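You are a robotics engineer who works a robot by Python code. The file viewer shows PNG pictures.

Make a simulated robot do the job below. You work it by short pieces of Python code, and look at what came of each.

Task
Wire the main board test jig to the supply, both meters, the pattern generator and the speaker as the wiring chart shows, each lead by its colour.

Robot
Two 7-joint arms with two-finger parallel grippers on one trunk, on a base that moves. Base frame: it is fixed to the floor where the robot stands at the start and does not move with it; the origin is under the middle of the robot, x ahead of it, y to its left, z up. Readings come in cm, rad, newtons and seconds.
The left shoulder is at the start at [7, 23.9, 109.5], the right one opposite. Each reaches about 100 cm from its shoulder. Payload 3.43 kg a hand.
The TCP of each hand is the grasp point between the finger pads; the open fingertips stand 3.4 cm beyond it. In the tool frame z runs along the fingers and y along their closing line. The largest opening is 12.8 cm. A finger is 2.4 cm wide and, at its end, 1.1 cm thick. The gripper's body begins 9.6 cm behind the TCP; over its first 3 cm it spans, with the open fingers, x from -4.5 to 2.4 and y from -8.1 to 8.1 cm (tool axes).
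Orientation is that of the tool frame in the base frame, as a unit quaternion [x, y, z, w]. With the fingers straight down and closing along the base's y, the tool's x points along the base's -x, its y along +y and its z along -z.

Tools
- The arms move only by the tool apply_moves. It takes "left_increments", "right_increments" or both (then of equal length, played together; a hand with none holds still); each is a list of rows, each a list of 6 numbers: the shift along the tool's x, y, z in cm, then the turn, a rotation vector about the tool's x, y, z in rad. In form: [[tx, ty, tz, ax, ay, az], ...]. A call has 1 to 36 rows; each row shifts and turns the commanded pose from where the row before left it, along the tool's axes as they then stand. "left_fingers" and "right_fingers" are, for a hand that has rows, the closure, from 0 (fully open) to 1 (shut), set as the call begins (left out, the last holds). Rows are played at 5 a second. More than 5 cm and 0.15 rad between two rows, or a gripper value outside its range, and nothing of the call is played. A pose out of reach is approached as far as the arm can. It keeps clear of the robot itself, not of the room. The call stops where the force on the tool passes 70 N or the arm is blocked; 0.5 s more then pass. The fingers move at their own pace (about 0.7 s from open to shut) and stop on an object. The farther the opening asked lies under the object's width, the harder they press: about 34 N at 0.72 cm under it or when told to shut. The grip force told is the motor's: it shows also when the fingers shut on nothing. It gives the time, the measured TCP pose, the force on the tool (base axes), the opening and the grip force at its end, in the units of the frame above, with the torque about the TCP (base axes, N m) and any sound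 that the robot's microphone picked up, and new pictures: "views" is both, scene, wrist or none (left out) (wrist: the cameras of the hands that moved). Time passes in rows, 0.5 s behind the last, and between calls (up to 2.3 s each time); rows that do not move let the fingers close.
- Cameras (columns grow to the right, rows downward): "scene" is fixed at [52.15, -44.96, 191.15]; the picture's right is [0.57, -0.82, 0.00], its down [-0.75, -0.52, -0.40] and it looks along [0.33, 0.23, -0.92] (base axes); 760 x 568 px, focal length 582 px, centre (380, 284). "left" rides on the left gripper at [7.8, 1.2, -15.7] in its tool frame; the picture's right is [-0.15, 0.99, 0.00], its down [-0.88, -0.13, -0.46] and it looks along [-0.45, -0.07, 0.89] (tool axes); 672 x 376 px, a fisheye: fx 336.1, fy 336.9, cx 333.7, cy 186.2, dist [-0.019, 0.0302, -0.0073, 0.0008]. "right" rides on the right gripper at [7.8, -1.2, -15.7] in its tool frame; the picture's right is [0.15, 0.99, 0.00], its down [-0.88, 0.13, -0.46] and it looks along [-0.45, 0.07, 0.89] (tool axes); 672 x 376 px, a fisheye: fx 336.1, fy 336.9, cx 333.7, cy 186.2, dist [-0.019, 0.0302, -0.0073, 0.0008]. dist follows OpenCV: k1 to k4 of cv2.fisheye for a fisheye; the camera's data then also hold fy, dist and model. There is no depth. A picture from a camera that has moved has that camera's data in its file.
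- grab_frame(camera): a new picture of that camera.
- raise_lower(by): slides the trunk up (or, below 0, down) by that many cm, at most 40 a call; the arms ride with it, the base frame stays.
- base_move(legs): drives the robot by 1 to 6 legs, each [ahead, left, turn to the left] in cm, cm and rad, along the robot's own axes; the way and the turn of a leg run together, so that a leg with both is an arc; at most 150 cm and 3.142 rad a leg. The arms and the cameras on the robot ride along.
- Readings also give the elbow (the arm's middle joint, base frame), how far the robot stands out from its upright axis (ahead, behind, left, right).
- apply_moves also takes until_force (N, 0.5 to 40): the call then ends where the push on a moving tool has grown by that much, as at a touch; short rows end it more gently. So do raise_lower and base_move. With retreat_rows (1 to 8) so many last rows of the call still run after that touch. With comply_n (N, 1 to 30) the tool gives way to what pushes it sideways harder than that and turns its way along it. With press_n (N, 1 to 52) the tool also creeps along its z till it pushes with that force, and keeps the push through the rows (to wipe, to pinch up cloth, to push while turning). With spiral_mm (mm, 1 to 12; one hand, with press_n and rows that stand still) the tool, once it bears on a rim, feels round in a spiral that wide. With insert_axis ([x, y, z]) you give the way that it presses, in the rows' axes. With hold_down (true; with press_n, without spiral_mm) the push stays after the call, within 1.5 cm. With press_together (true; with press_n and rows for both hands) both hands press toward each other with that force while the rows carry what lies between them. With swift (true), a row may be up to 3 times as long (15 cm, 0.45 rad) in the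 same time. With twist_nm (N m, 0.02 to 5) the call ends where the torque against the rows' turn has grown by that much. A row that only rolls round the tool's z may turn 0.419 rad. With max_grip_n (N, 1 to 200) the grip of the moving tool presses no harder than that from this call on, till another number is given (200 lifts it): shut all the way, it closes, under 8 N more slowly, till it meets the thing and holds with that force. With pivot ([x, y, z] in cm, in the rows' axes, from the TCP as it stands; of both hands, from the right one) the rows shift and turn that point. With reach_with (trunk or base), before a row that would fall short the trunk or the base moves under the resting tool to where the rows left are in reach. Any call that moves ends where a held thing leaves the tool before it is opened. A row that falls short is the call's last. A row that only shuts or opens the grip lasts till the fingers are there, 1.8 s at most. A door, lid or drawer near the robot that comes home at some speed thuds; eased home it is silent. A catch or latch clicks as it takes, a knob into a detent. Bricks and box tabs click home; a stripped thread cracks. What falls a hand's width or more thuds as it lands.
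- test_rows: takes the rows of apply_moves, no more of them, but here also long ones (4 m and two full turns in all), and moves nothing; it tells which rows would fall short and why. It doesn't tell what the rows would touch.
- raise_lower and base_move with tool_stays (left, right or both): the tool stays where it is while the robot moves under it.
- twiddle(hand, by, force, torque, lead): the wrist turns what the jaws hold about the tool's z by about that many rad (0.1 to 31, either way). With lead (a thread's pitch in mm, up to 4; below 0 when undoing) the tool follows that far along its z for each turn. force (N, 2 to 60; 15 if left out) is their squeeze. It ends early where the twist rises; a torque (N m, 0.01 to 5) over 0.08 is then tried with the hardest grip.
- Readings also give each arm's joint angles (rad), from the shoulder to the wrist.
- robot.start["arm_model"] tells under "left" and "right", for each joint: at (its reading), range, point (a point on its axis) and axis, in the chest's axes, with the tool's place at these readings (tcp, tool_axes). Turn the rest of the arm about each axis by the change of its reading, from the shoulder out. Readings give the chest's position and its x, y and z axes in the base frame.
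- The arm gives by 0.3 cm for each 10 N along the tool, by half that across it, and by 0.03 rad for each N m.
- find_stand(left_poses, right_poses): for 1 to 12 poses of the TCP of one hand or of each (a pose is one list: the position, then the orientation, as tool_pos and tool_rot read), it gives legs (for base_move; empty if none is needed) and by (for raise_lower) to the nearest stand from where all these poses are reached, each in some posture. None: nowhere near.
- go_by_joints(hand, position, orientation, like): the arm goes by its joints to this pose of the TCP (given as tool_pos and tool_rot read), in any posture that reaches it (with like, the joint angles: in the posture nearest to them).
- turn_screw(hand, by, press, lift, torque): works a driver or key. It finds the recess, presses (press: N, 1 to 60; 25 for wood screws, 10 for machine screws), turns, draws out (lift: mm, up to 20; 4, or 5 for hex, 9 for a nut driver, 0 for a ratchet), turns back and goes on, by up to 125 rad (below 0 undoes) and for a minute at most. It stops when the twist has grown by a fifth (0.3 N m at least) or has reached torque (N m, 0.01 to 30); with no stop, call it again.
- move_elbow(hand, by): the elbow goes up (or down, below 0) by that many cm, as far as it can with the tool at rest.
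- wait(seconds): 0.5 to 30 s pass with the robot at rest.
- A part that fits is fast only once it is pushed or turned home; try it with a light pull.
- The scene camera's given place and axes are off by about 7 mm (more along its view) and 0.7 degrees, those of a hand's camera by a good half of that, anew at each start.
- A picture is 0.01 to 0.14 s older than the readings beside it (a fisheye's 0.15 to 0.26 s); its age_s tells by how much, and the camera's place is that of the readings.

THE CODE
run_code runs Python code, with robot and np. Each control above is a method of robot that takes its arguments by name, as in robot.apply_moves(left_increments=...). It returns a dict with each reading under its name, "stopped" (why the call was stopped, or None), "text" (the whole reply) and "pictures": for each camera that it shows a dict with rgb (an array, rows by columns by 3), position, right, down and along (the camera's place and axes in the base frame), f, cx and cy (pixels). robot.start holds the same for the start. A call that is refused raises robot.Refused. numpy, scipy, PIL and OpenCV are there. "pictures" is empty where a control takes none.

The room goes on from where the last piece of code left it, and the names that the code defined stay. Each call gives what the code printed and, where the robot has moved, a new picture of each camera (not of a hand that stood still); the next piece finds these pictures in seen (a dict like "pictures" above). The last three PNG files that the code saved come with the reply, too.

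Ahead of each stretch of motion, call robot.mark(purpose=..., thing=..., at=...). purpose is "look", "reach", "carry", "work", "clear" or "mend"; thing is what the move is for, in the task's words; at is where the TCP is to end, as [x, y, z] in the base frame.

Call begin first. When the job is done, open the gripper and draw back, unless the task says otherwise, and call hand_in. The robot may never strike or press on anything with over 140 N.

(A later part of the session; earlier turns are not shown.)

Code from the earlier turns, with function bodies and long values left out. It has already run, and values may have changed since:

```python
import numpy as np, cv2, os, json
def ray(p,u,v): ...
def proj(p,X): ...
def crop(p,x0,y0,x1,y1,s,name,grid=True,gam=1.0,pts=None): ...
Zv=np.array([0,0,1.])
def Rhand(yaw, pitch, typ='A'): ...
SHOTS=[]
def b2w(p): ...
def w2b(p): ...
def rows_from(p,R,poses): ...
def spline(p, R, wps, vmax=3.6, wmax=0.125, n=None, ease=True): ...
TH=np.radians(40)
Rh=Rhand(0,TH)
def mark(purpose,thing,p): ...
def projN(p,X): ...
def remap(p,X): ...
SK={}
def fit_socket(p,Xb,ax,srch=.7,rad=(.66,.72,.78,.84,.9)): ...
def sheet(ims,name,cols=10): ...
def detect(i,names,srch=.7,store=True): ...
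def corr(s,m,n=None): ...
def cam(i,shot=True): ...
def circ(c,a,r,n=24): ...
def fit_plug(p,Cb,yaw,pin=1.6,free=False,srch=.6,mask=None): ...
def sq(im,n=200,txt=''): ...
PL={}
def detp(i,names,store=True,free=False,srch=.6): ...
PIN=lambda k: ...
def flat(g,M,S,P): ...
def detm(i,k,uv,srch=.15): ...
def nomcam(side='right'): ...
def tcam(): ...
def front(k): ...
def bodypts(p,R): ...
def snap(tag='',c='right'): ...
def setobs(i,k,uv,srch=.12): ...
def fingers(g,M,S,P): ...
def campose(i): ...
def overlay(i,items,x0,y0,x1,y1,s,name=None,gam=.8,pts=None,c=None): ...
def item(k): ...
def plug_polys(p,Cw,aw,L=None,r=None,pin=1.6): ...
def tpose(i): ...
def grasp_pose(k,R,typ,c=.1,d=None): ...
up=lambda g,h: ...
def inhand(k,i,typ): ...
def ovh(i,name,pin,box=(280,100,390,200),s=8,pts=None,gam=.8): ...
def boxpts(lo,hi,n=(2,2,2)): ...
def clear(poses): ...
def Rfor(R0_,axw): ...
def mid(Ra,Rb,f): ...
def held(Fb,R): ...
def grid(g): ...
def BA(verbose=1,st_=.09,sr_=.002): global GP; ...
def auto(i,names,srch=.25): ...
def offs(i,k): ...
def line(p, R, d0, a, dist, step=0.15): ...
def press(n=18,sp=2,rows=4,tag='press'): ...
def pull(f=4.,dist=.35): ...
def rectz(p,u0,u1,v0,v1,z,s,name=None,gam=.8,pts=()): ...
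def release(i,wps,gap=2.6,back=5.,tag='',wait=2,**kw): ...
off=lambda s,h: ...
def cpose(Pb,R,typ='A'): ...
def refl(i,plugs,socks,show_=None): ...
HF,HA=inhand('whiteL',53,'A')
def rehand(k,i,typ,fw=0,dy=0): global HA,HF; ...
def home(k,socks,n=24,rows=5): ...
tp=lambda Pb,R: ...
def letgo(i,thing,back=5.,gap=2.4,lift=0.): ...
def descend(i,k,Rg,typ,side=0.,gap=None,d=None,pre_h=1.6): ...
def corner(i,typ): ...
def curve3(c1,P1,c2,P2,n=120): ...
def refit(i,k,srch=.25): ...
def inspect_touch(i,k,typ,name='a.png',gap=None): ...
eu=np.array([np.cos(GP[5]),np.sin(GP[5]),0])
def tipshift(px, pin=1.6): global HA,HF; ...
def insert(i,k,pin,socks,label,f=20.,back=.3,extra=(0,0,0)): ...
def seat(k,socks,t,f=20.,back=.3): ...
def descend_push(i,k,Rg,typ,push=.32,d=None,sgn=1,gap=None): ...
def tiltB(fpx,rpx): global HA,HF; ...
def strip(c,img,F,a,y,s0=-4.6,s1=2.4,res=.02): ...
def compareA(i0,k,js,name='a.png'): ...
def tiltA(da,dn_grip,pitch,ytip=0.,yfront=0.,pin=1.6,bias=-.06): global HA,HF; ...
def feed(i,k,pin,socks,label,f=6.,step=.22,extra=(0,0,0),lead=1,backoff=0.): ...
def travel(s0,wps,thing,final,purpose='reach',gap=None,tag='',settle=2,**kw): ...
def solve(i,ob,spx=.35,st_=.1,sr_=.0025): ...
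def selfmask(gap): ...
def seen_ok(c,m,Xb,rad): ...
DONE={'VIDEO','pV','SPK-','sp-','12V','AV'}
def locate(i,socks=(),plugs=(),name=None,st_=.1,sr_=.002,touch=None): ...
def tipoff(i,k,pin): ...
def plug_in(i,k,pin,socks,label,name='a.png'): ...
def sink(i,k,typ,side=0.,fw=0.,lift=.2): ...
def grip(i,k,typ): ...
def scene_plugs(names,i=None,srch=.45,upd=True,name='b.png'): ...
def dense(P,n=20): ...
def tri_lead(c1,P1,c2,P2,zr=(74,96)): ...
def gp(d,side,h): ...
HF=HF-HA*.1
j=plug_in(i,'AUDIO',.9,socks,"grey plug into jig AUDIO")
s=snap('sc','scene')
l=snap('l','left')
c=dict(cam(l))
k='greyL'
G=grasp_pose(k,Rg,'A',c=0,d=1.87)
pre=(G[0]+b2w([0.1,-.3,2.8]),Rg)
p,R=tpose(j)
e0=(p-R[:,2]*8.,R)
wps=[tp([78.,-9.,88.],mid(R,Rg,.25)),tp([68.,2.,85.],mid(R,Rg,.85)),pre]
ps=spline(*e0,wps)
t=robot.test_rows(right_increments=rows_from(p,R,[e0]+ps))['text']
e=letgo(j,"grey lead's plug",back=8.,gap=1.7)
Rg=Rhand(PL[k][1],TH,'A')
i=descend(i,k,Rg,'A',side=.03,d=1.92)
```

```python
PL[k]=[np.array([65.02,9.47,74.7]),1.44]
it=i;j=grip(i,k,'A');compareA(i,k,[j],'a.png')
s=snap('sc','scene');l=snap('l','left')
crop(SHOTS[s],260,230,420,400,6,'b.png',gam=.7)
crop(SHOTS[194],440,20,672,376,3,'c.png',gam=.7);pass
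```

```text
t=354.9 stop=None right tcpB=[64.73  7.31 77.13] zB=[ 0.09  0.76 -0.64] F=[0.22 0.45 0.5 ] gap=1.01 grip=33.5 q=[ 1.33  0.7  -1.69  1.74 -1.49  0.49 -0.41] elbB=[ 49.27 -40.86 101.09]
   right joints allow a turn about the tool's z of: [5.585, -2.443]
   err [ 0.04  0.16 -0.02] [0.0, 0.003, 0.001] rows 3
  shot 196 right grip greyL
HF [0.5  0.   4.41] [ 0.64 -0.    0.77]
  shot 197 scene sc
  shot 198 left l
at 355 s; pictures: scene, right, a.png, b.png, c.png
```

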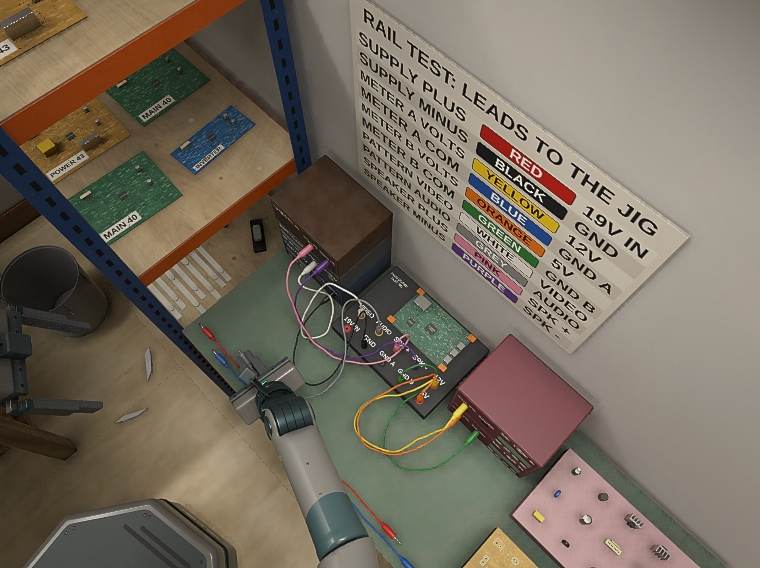

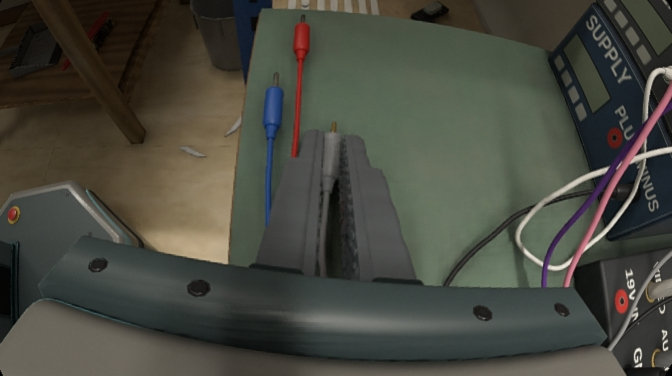

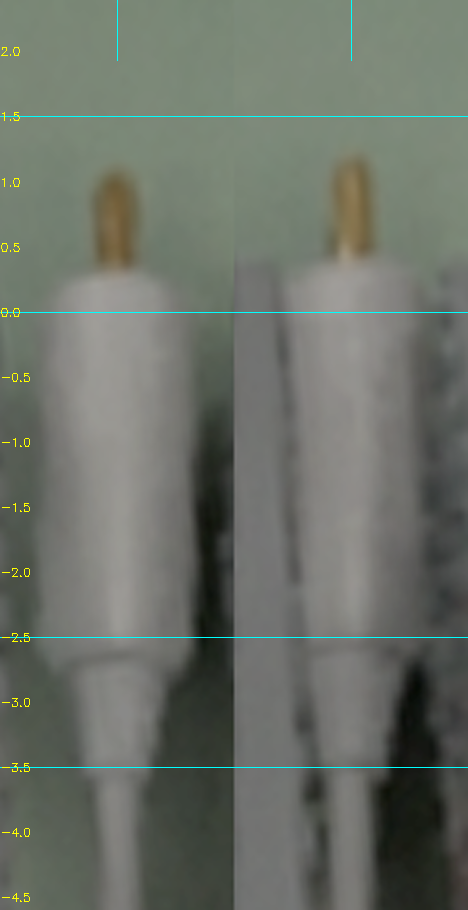

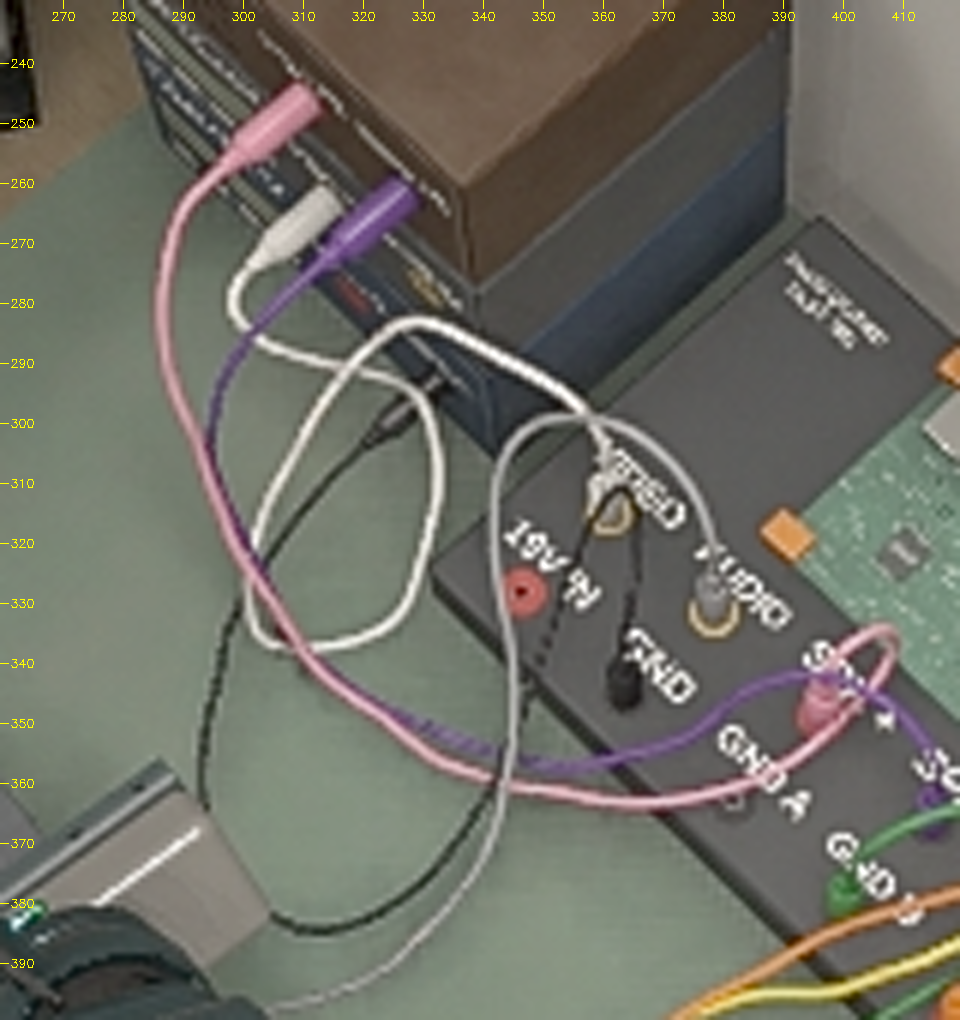

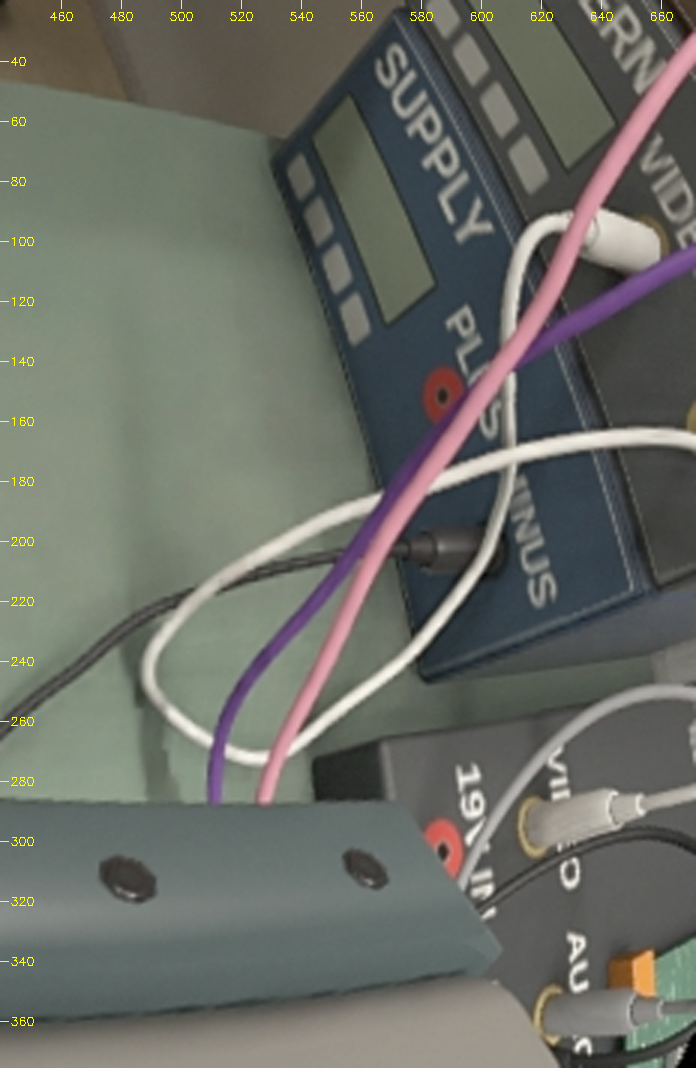

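```python
tiltA(0.02,0.05,0.035,0.02,0.01,pin=.9)
cs,cl,cr=cam(s),cam(l),cam(194)
W_s=[(359,301),(352,294),(340,287),(329,283),(321,288),(313,299),(306,312),(301,327),(303,336),(313,337),(325,332),(331,319),(332,305),(328,295),(315,290),(303,286),(298,279),(302,273)]
W_r=[(671,166),(650,165),(620,168),(590,177),(555,190),(520,208),(497,228),(489,245),(500,263),(525,273),(550,258),(580,233),(602,205),(610,175),(609,140),(611,110),(620,95),(630,93)]
print('white r-s');print(tri_lead(cr,W_r,cs,W_s))
print('purple');print(tri_lead(cr,[(670,107),(640,123),(612,142),(585,168),(560,202),(530,236),(513,262),(511,285)],cs,[(313,273),(303,284),(296,295),(295,305),(299,319),(305,331),(315,343),(330,351),(350,357)]))
print('pink');print(tri_lead(cr,[(670,35),(645,72),(628,105),(608,143),(580,185),(560,213),(540,252),(528,284)],cs,[(297,257),(289,266),(286,280),(288,294),(294,306),(300,322),(308,336),(320,348),(335,358)]))
print(SK['pA'],SK['su+'])
```

```text
HF [0.55 0.01 4.39] [0.67 0.01 0.74]
white r-s
[[82.9  5.2 86.9  0. ]
 [83.4  6.  85.3  0.2]
 [84.   7.1 82.6  0.2]
 [87.8  9.  77.   0. ]
 [80.4  6.9 79.1  0.1]
 [78.4  6.2 77.2  0.1]
 [77.1  5.3 75.8  0.2]
 [77.1  4.4 74.5  0.1]
 [78.2  3.  74.   1.1]
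 [80.4  2.  74.1  1.5]
 [76.   2.  81.9  0.2]
 [76.   2.6 84.3  0.1]
 [89.6  6.7 76.2  0. ]
 [82.3  6.5 82.7  0. ]
 [83.   8.8 83.1  0.2]
 [82.5 10.2 84.5  0.2]
 [82.7 10.7 85.5  0.1]
 [82.2 10.1 86.5  0.1]]
purple
[[82.8  8.1 88.4  0.1]
 [78.6  6.7 88.   0.1]
 [78.1  6.5 86.3  0.1]
 [77.8  6.  84.2  0.1]
 [77.2  4.9 82.2  0.2]
 [77.1  3.8 79.2  0.3]
 [77.2  2.6 76.9  0.1]
 [77.2  1.2 76.3  0.1]]
pink
[[83.8 12.1 90.4  0. ]
 [78.5  8.6 89.5  0.1]
 [78.1  7.6 88.   0.2]
 [77.8  6.5 86.2  0. ]
 [77.3  5.2 84.   0.1]
 [77.   4.2 82.2  0.2]
 [76.7  2.6 80.3  0.3]
 [76.9  1.  78.6  0.4]]
(array([87.11,  6.3 , 85.67]), 0) (array([87.15, 10.91, 77.93]), 0)
at 355 s; pictures: none, as the robot has not moved
```

```python
p,R=tpose(it);Rh_=Rfor(Rh,b2w(eu));S=SK['pA'][0]
wps=[(p+Zv*2.5+b2w([.2,0,0]),R),held([68.5,11.3,83.],mid(R,Rh_,.5)),held([74.5,10.8,86.5],mid(R,Rh_,.95)),held([79.5,9.7,86.7],Rh_),held([83.2,7.7,86.4],Rh_),held(S-eu*1.7,Rh_)]
i=travel((p,R),wps,"grey lead's plug to pattern generator AUDIO",wps[-1][0],'carry',tag='pre pA',vmax=2.8)
socks=['pA','su+','19V','GNDA']
locate(i,socks,name='c.png');offs(i,'pA');ovh(i,'a.png',.9,box=(260,50,410,200),s=6,pts=[proj(cam(i),b2w(S))])
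```

```text
clear {} 18
t=359.7 stop=None right tcpB=[81.72  6.37 88.24] zB=[ 0.74  0.   -0.67] F=[-1.02  1.64  0.6 ] gap=1.01 grip=33.7 q=[ 1.37  0.35 -1.41  1.54 -2.58  1.46  1.36] elbB=[ 53.51 -25.84 102.17]
   right joints allow a turn about the tool's z of: [1.92, -5.061]
   err [-0.06  0.06  0.04] [0.002, 0.007, 0.001] rows 20
  shot 199 right pre pA
  loc 199 2 rms 0.07 [-0.1  -0.01  0.04] {}
front [85.37  6.33 85.71] axis [1.0, -0.004, -0.005] dist along 1.74 lateral need [-0.   -0.02 -0.03]
at 360 s; pictures: scene, right, c.png, a.png
```

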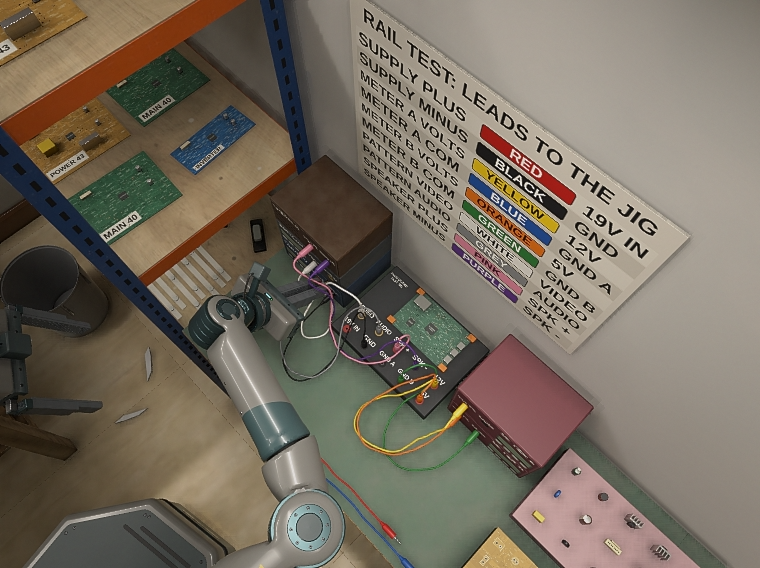

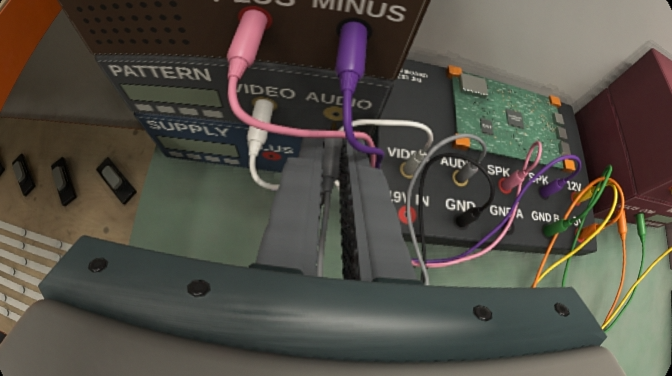

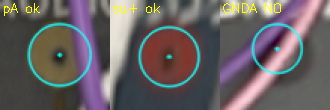

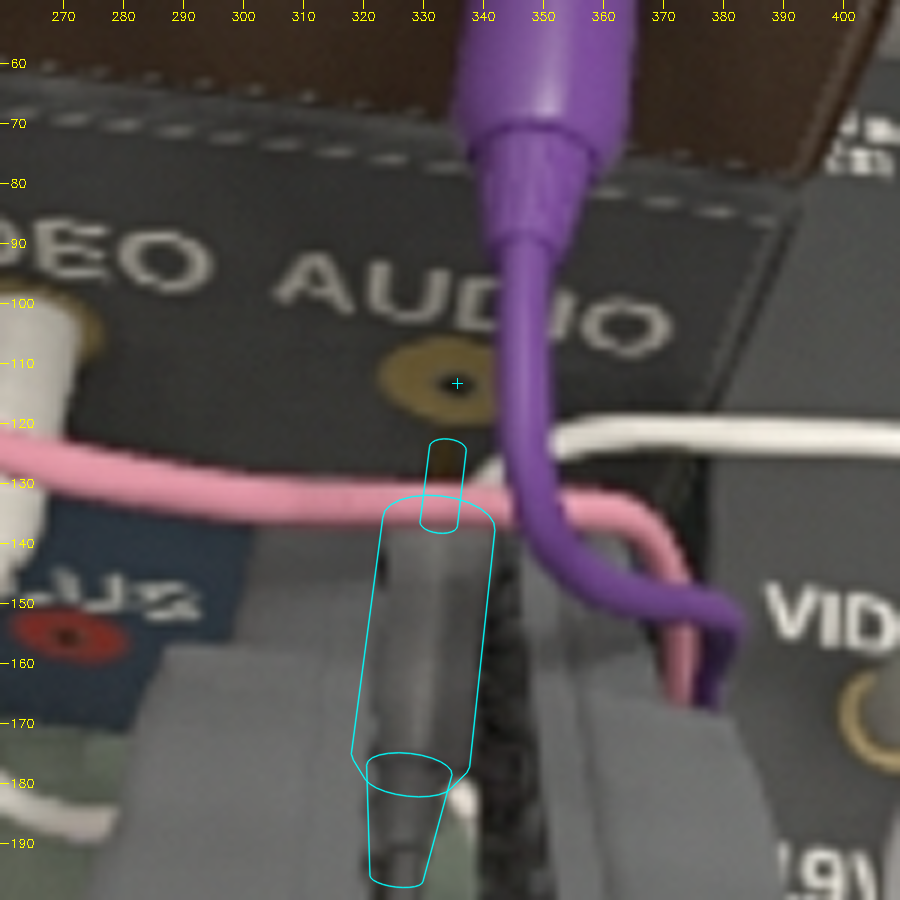

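```python
s=snap('sc','scene');l=snap('l','left')
p,R=tpose(i);pts=[p+R@HF,p+R@(HF+HA*.9),p+R@np.array([1.2,1.0,3.4]),p+R@np.array([1.2,-1.,3.4])]
crop(SHOTS[s],280,240,370,330,11,'a.png',gam=.7,pts=[proj(cam(s),q) for q in pts])
crop(SHOTS[l],340,200,450,290,9,'b.png',gam=.7,pts=[proj(cam(l),q) for q in pts])
crop(SHOTS[i],280,90,400,200,9,'c.png',gam=.55);pass
```

```text
shot 200 scene sc
  shot 201 left l
at 360 s; pictures: a.png, b.png, c.png
```

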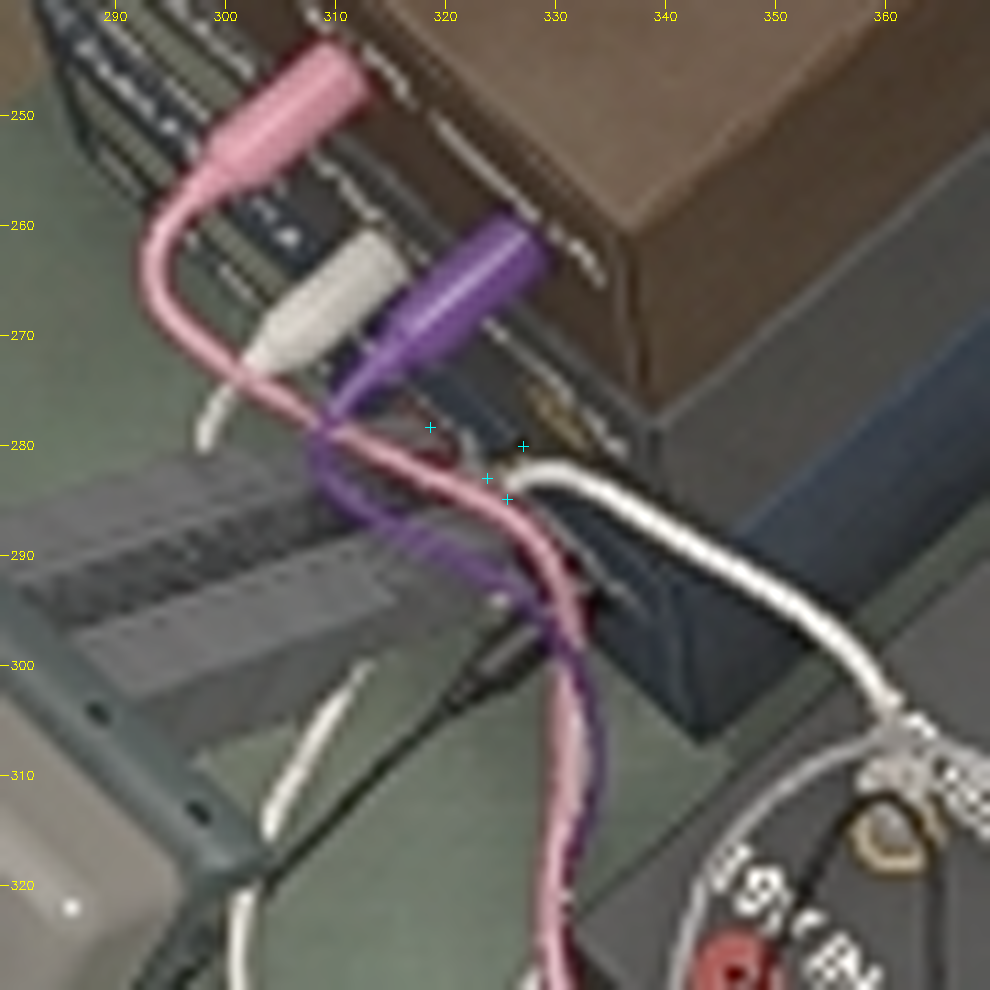

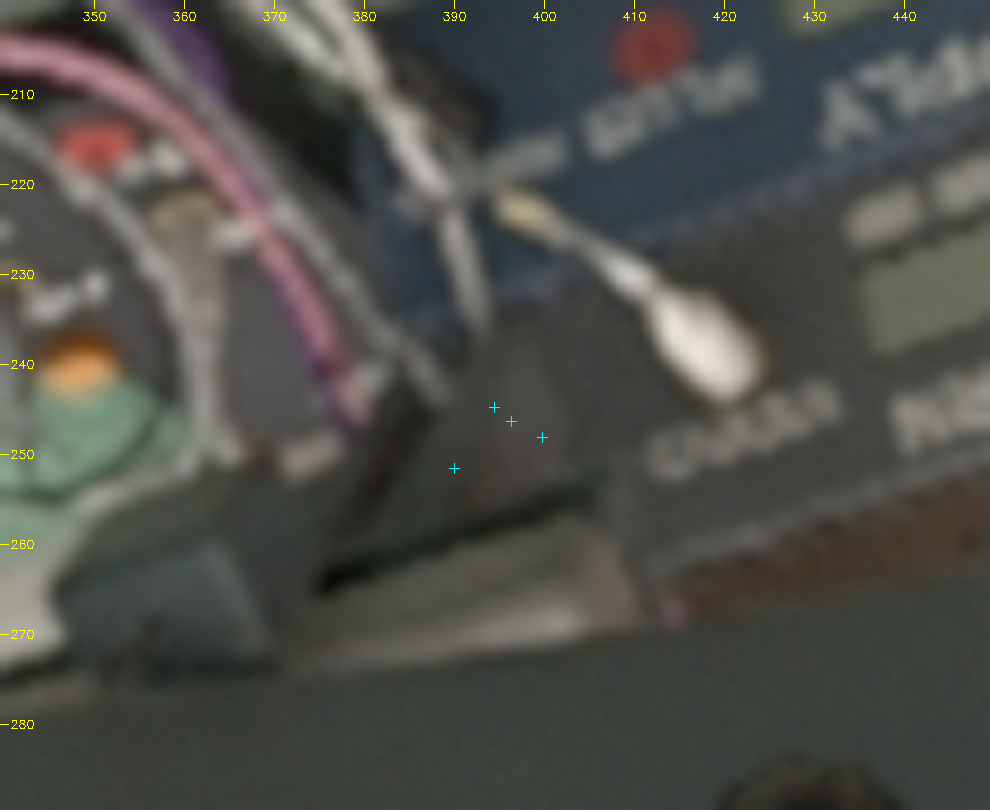

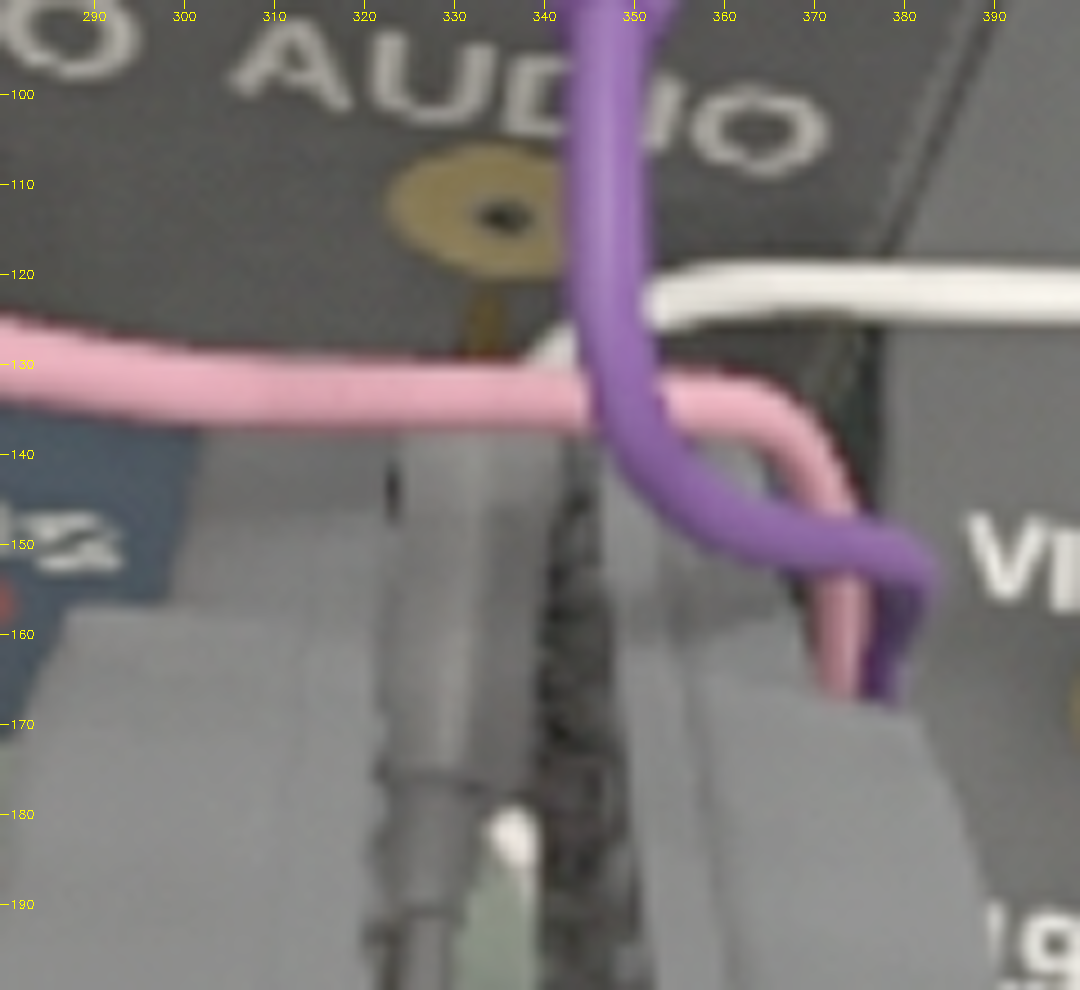

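```python
cs,cr=cam(s),cam(i)
print('pink');print(tri_lead(cr,[(283,129),(300,132.5),(320,133.3),(333,133.7),(345,134),(358,134.3),(367,138),(372,148),(373,165)],cs,[(293,264),(296,270),(302,274),(309,278),(317,282),(324,285),(328,288.5),(331,295),(331,305),(330,320)],zr=(80,94)))
print('white');print(tri_lead(cr,[(340,129),(352,123.5),(362,121.8),(380,122),(399,122.5)],cs,[(324,286),(326,283.3),(330,282.4),(334,283.5),(342,288.5),(350,293.5),(356,298)],zr=(80,94)))
print('purple');print(tri_lead(cr,[(347,110),(348,130),(352,142),(362,148),(376,151),(381,156),(377,166)],cs,[(312,274),(309,278),(308.5,282),(311,286),(318,289.5),(325,293),(330,297),(333,305)],zr=(80,94)))
print([w2b(q) for q in pts])
```

```text
pink
[[82.3  8.7 91.3  0. ]
 [82.8  8.  90.4  0.1]
 [83.3  7.1 89.7  0.1]
 [83.7  6.5 89.1  0.1]
 [84.   5.9 88.6  0.1]
 [84.6  5.1 87.8  0.1]
 [84.8  4.5 87.2  0.1]
 [84.8  4.  86.2  0.1]
 [84.5  3.5 84.3  0.1]]
white
[[86.4  5.9 85.1  0. ]
 [86.6  5.2 85.5  0.1]
 [86.8  4.6 85.6  0. ]
 [87.1  3.4 85.5  0.1]
 [87.5  2.  85.2  0.1]]
purple
[[82.6  6.3 93.   0.1]
 [82.1  6.1 92.3  0.1]
 [82.   5.8 91.7  0.1]
 [82.   5.3 91.3  0.1]
 [82.7  4.4 89.7  0.1]
 [83.7  3.6 87.3  0.1]
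 [84.3  3.3 84.7  0.2]]
[array([85.37,  6.33, 85.71]), array([86.27,  6.32, 85.71]), array([85.09,  5.33, 86.85]), array([85.07,  7.33, 86.86])]
at 360 s; pictures: none, as the robot has not moved
```

```python
crop(SHOTS[198],340,170,440,280,9,'a.png',gam=.7)
W_l=[(363,242),(365,251),(371,255),(380,255),(388,254),(392,248),(392,238),(387,225),(379,209),(368,192)]
W_r=[(671,166),(650,165),(620,168),(590,177),(555,190),(520,208),(497,228)]
for q in [(345,290),(337,285.5),(329,283),(324,285),(320,289),(313,299),(306,312)]:
    o,d=ray(cam(197),*q);zs=np.arange(78,90,.1);X=o+((zs-o[2])/d[2])[:,None]*d;out=[]
    for c,P in((cam(198),W_l),(cam(194),W_r)):
        e=np.linalg.norm(projN(c,X)[:,None]-dense(P)[None],axis=2).min(1)
        out.append([(np.round(w2b(X[m]),1).tolist(),round(e[m],1)) for m in range(1,len(e)-1) if e[m]<1.2 and e[m]==e[max(0,m-5):m+6].min()])
    print(q,out)
```

```text
(345, 290) [[([88.9, 4.3, 79.8], np.float64(0.2)), ([87.3, 2.3, 85.7], np.float64(0.2))], []]
(337, 285.5) [[([87.7, 5.2, 82.6], np.float64(0.3)), ([86.7, 3.9, 86.3], np.float64(0.1))], []]
(329, 283) [[([86.1, 5.6, 85.8], np.float64(0.7))], []]
(324, 285) [[([85.0, 5.7, 86.4], np.float64(0.0))], [([86.4, 7.9, 80.6], np.float64(0.3)), ([85.3, 6.3, 85.0], np.float64(0.1))]]
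(320, 289) [[([84.3, 6.4, 84.4], np.float64(0.1)), ([83.5, 5.2, 87.7], np.float64(0.3))], [([84.9, 7.4, 81.7], np.float64(0.3)), ([84.1, 6.1, 85.1], np.float64(0.3))]]
(313, 299) [[([82.3, 6.6, 82.3], np.float64(0.2)), ([81.0, 4.3, 88.4], np.float64(0.3))], [([82.6, 7.2, 80.8], np.float64(0.2))]]
(306, 312) [[([79.8, 6.4, 79.8], np.float64(0.3)), ([78.4, 3.5, 87.9], np.float64(0.1))], [([80.0, 6.8, 78.9], np.float64(0.3))]]
at 360 s; pictures: a.png
```

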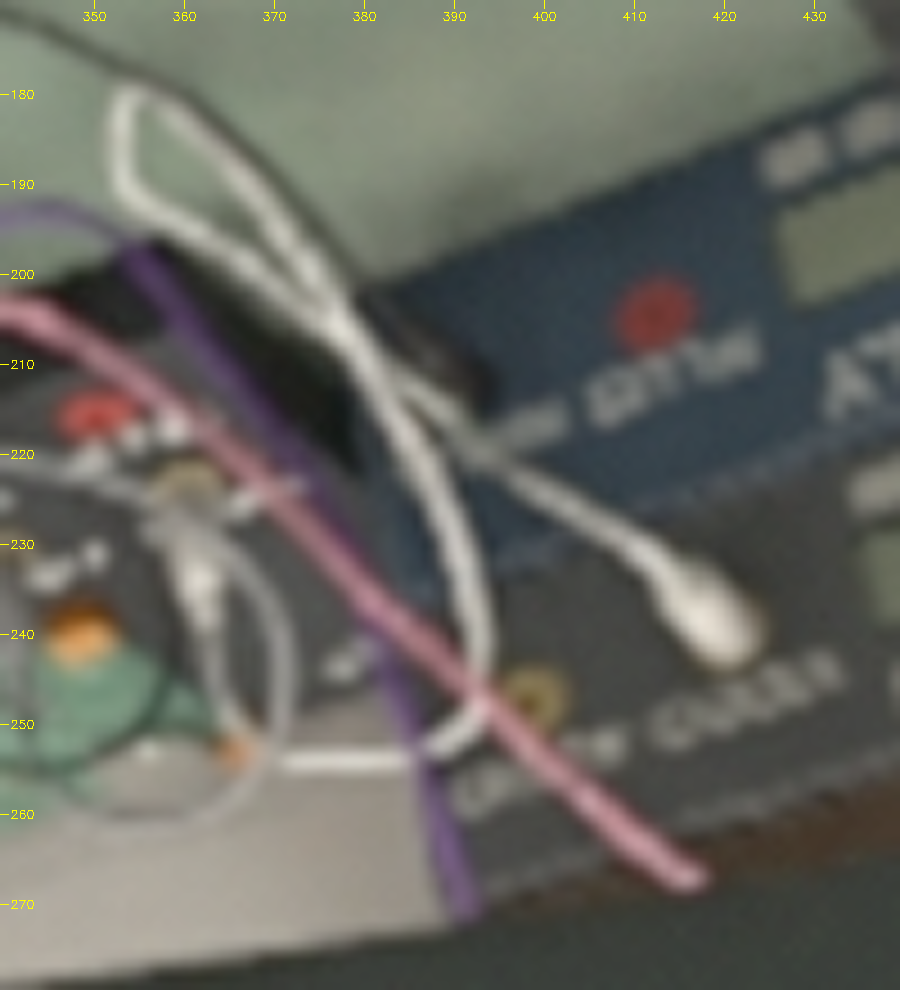

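```python
socks=['pA','su+','19V']
j=plug_in(i,'pA',.9,socks,"grey plug into pattern generator AUDIO")
```

```text
tip gap 0.84 side [-0.   -0.02 -0.04]
tip gap 0.84 side [-0.   -0.01 -0.03]
t=361.3 stop=stopped in row 6 (right hand): the force on the tool changed by as much as was asked; the commanded pose now lies on the row's line, as far along as the tool got right tcpB=[82.46  6.26 88.01] zB=[ 0.73  0.   -0.68] F=[-2.14 -0.51  0.  ] gap=1.01 grip=33.8 q=[ 1.37  0.34 -1.41  1.5  -2.57  1.44  1.34] elbB=[ 53.29 -25.92 102.61]
   right joints allow a turn about the tool's z of: [1.92, -4.887] | stopped in row 6 (right hand): the force on the tool changed by as much as was asked; the commanded pose now lies on the row's line, as far along as the tool got
   err [-1.   -0.02 -0.22] [-0.003, 0.009, -0.004] rows 7
  shot 202 right in pA
  loc 202 2 rms 0.02 [-0.07 -0.01 -0.01] {}
front [85.98  6.27 85.51] axis [1.0, -0.007, -0.014] dist along 1.13 lateral need [0.   0.04 0.17]
NOT SEATED
at 361 s; pictures: scene, right, a.png
```

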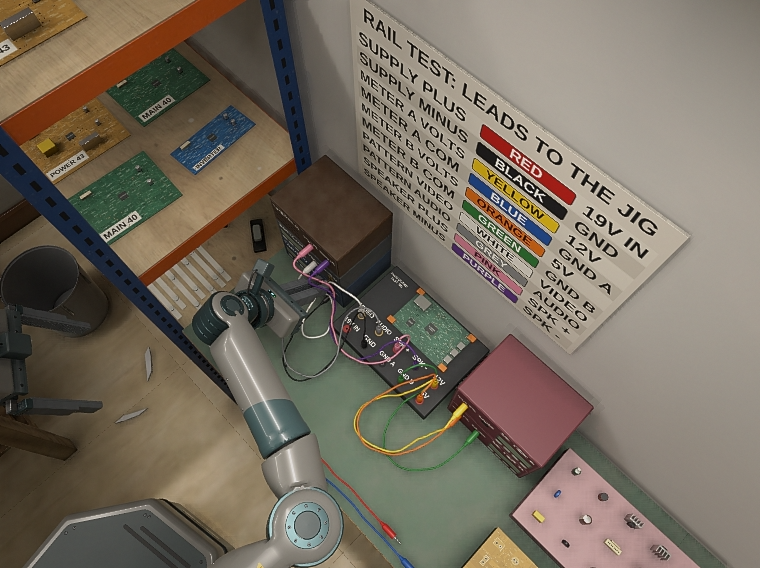

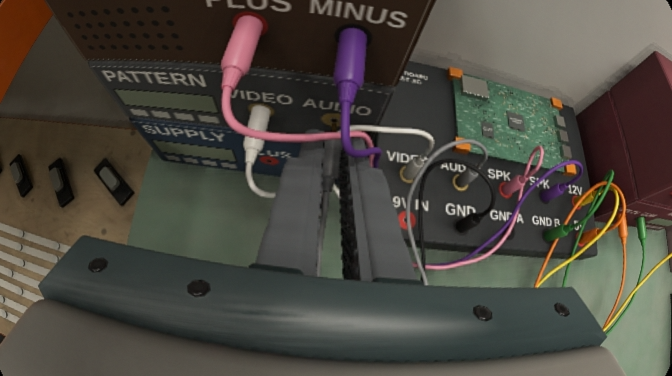

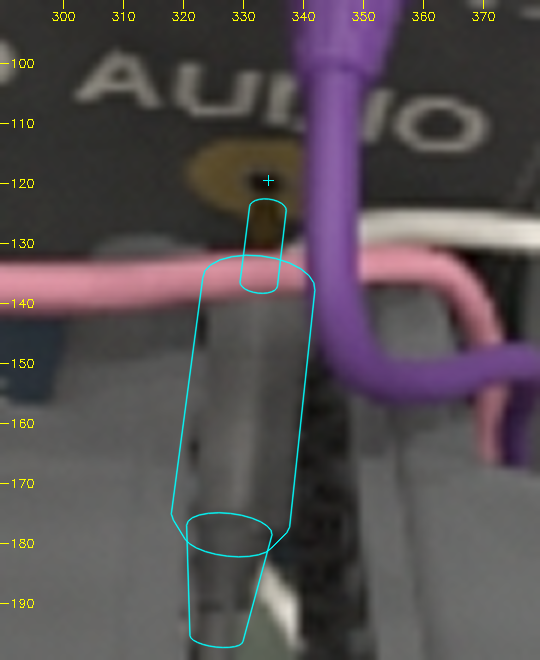

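```python
mark('mend',"grey plug into pattern generator AUDIO",held(SK['pA'][0],tpose(j)[1])[0])
j,t=feed(j,'pA',.9,socks,None,backoff=.1,lead=2,step=.18)
ovh(j,'a.png',.9,box=(290,90,380,200),s=8,pts=[proj(cam(j),b2w(SK['pA'][0]))],gam=.55)
```

```text
tip gap 0.23 side [0.   0.04 0.17]
t=363.3 stop=stopped in row 7 (right hand): the force on the tool changed by as much as was asked; the commanded pose now lies on the row's line, as far along as the tool got right tcpB=[82.92  6.32 88.23] zB=[ 0.74 -0.   -0.67] F=[-0.23 -0.96  1.1 ] gap=1.01 grip=34.0 q=[ 1.37  0.34 -1.41  1.49 -2.58  1.44  1.34] elbB=[ 53.64 -25.4  102.04]
   right joints allow a turn about the tool's z of: [1.92, -4.887] | stopped in row 7 (right hand): the force on the tool changed by as much as was asked; the commanded pose now lies on the row's line, as far along as the tool got
   err [-0.62  0.02 -0.03] [-0.003, -0.01, -0.006] rows 9
  shot 203 right in pA
  nothing to locate by
front [86.44  6.38 85.77] axis [1.0, -0.01, -0.004] dist along 0.67 lateral need [-0.   -0.07 -0.1 ]
at 363 s; pictures: scene, right, a.png
```

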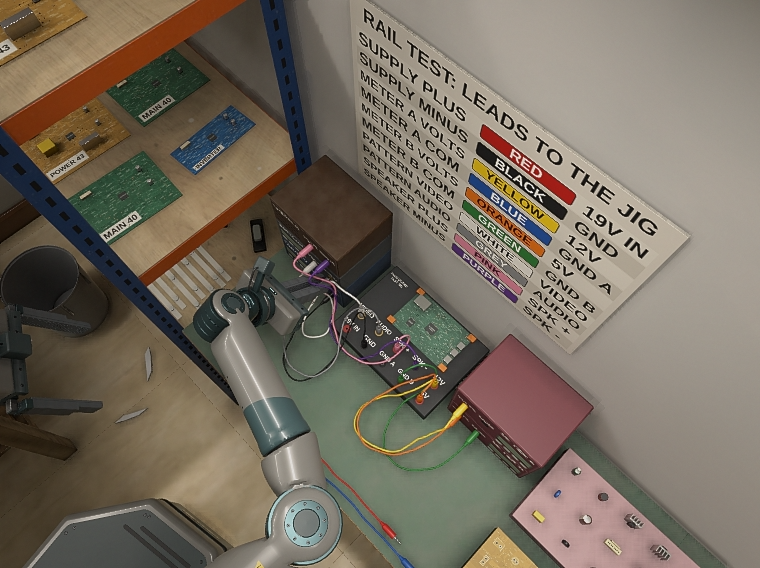

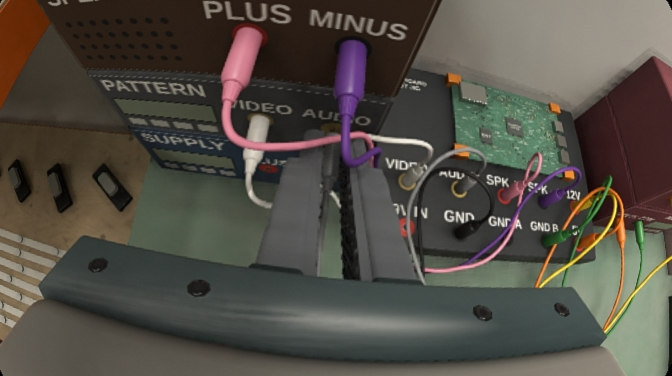

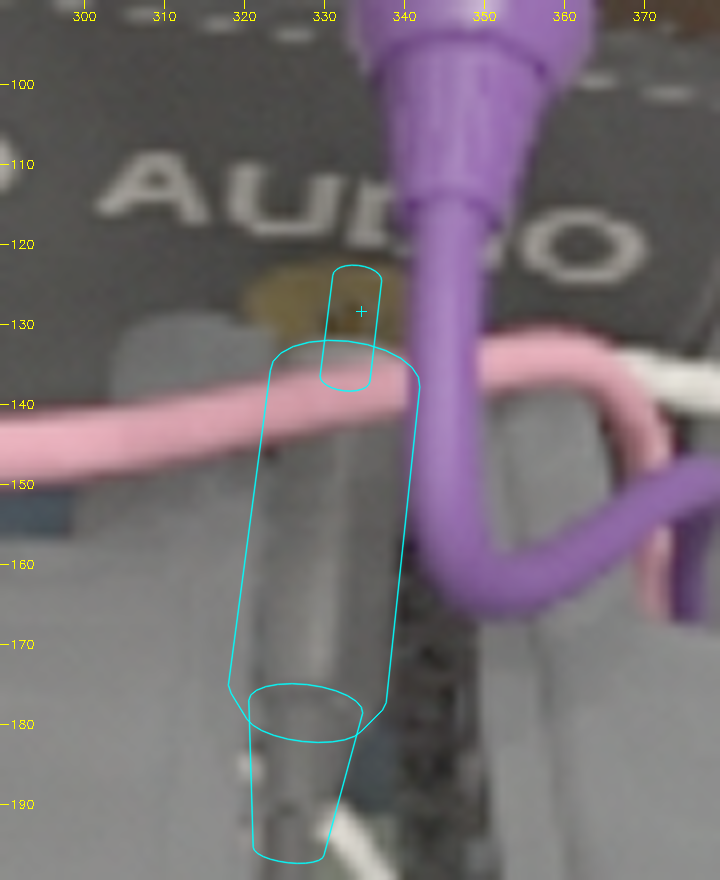

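```python
mark('work',"grey plug into pattern generator AUDIO",held(SK['pA'][0],tpose(j)[1])[0])
j,t,r=seat('pA',socks,t)
if 'snap' in r['text'] and t<.25:DONE.add('pA');print('SEATED')
ovh(j,'a.png',.9,box=(290,90,380,200),s=8,pts=[proj(cam(j),b2w(SK['pA'][0]))],gam=.55)
```

```text
t=366.1 stop=None right tcpB=[83.52  6.34 88.24] zB=[ 0.74 -0.01 -0.67] F=[ 0.95 -1.25 -0.6 ] gap=1.01 grip=34.2 q=[ 1.37  0.33 -1.41  1.47 -2.58  1.43  1.33] elbB=[ 53.55 -25.35 102.2 ]
   right joints allow a turn about the tool's z of: [1.92, -4.887] | a touch in row 9; it went on from row 15 | heard: snap
  shot 204 right home pA
  nothing to locate by
front [87.16  6.37 85.66] axis [1.0, -0.012, 0.0] dist along -0.05 lateral need [-0.   -0.07  0.01]
SEATED
at 366 s; pictures: scene, right, a.png
```

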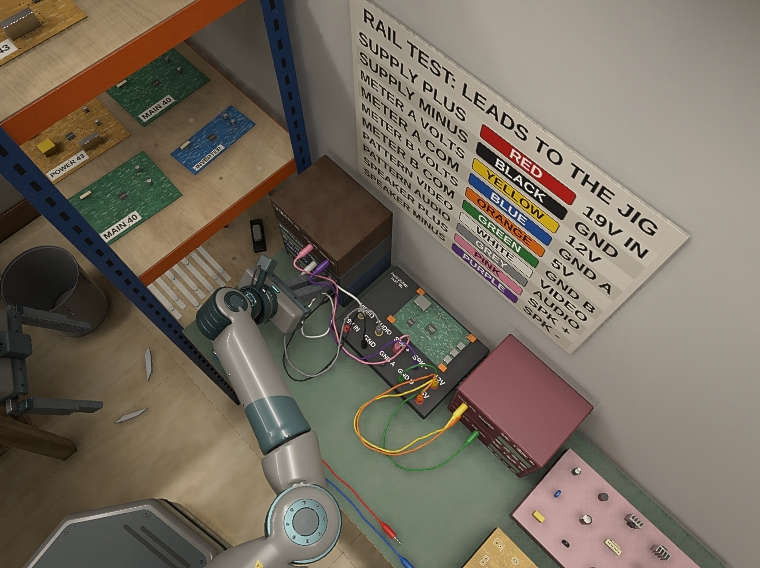

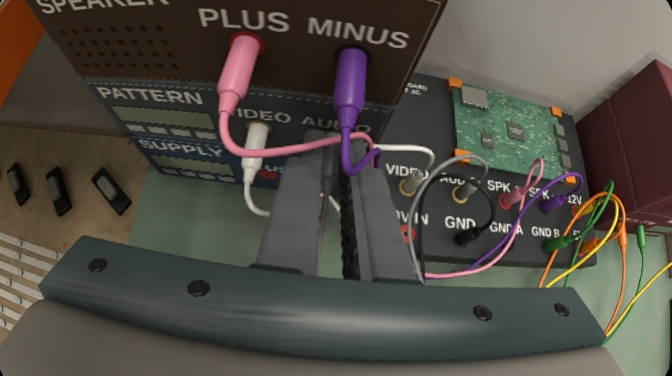

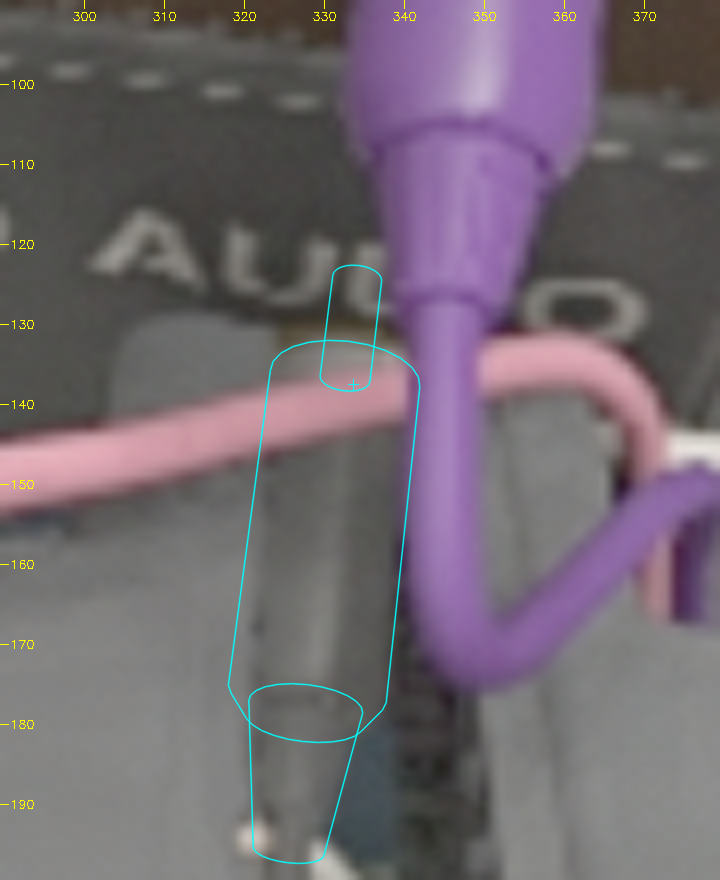

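```python
k='redL';print(PL[k])
Rg=Rhand(PL[k][1],TH,'A');G=grasp_pose(k,Rg,'A',c=0,d=1.9);pre=(G[0]+b2w([0.,-.4,2.8]),Rg)
p,R=tpose(j);e0=(p-R[:,2]*3.5,R)
wps=[tp([76.,7.3,89.],R),tp([69.,10.5,87.],mid(R,Rg,.35)),tp([63.8,16.,81.5],mid(R,Rg,.92)),pre]
ps=spline(*e0,wps);print(clear(ps));t=robot.test_rows(right_increments=rows_from(p,R,[e0]+ps))['text'];print(t[:600])
assert 'every row is in reach' in t
e=letgo(j,"grey lead's plug",back=3.5,gap=1.9)
i=travel(e,wps,"red lead's left plug",G[0],gap=2.1,tag='pre redL')
locate(i,['su+'],['redL','blueL'],name='c.png');print(fit_plug(cam(i),*PL[k],pin=1.6,srch=.15)[:4])
overlay(i,[item(k)],240,80,430,230,6,'a.png')
```

```text
[array([63.01, 19.45, 74.7 ]), 1.5707963267948966]
{}
every row is in reach
t=367.8 stop=None right tcpB=[80.79  6.3  90.63] zB=[ 0.74  0.01 -0.67] F=[-0.18 -0.14 -1.2 ] gap=1.96 grip=0.2 q=[ 1.39  0.35 -1.39  1.58 -2.56  1.51  1.35] elbB=[ 53.61 -26.12 103.15]
   right joints allow a turn about the tool's z of: [1.92, -4.887]
   err [-0.14 -0.1   0.1 ] [0.004, 0.007, 0.007] rows 5
clear {} 17
t=371.8 stop=None right tcpB=[62.73 16.59 80.14] zB=[-0.01  0.77 -0.64] F=[ 0.49 -0.42  0.6 ] gap=2.15 grip=0.1 q=[ 1.32  0.52 -1.58  1.65 -1.47  0.62 -0.43] elbB=[ 51.85 -33.12 100.58]
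   right joints allow a turn about the tool's z of: [5.411, -2.443]
   err [-0.28 -0.07  0.1 ] [0.002, 0.009, 0.01] rows 19
  shot 205 right pre redL
  loc 205 2 rms 0.13 [-0.06  0.08 -0.25] {}
(array([63.02, 19.44, 74.7 ]), np.float64(1.5738446889899855), array([ 0.01, -0.01,  0.  ]), np.float64(22.906654357910156))
at 372 s; pictures: scene, right, c.png, a.png
```

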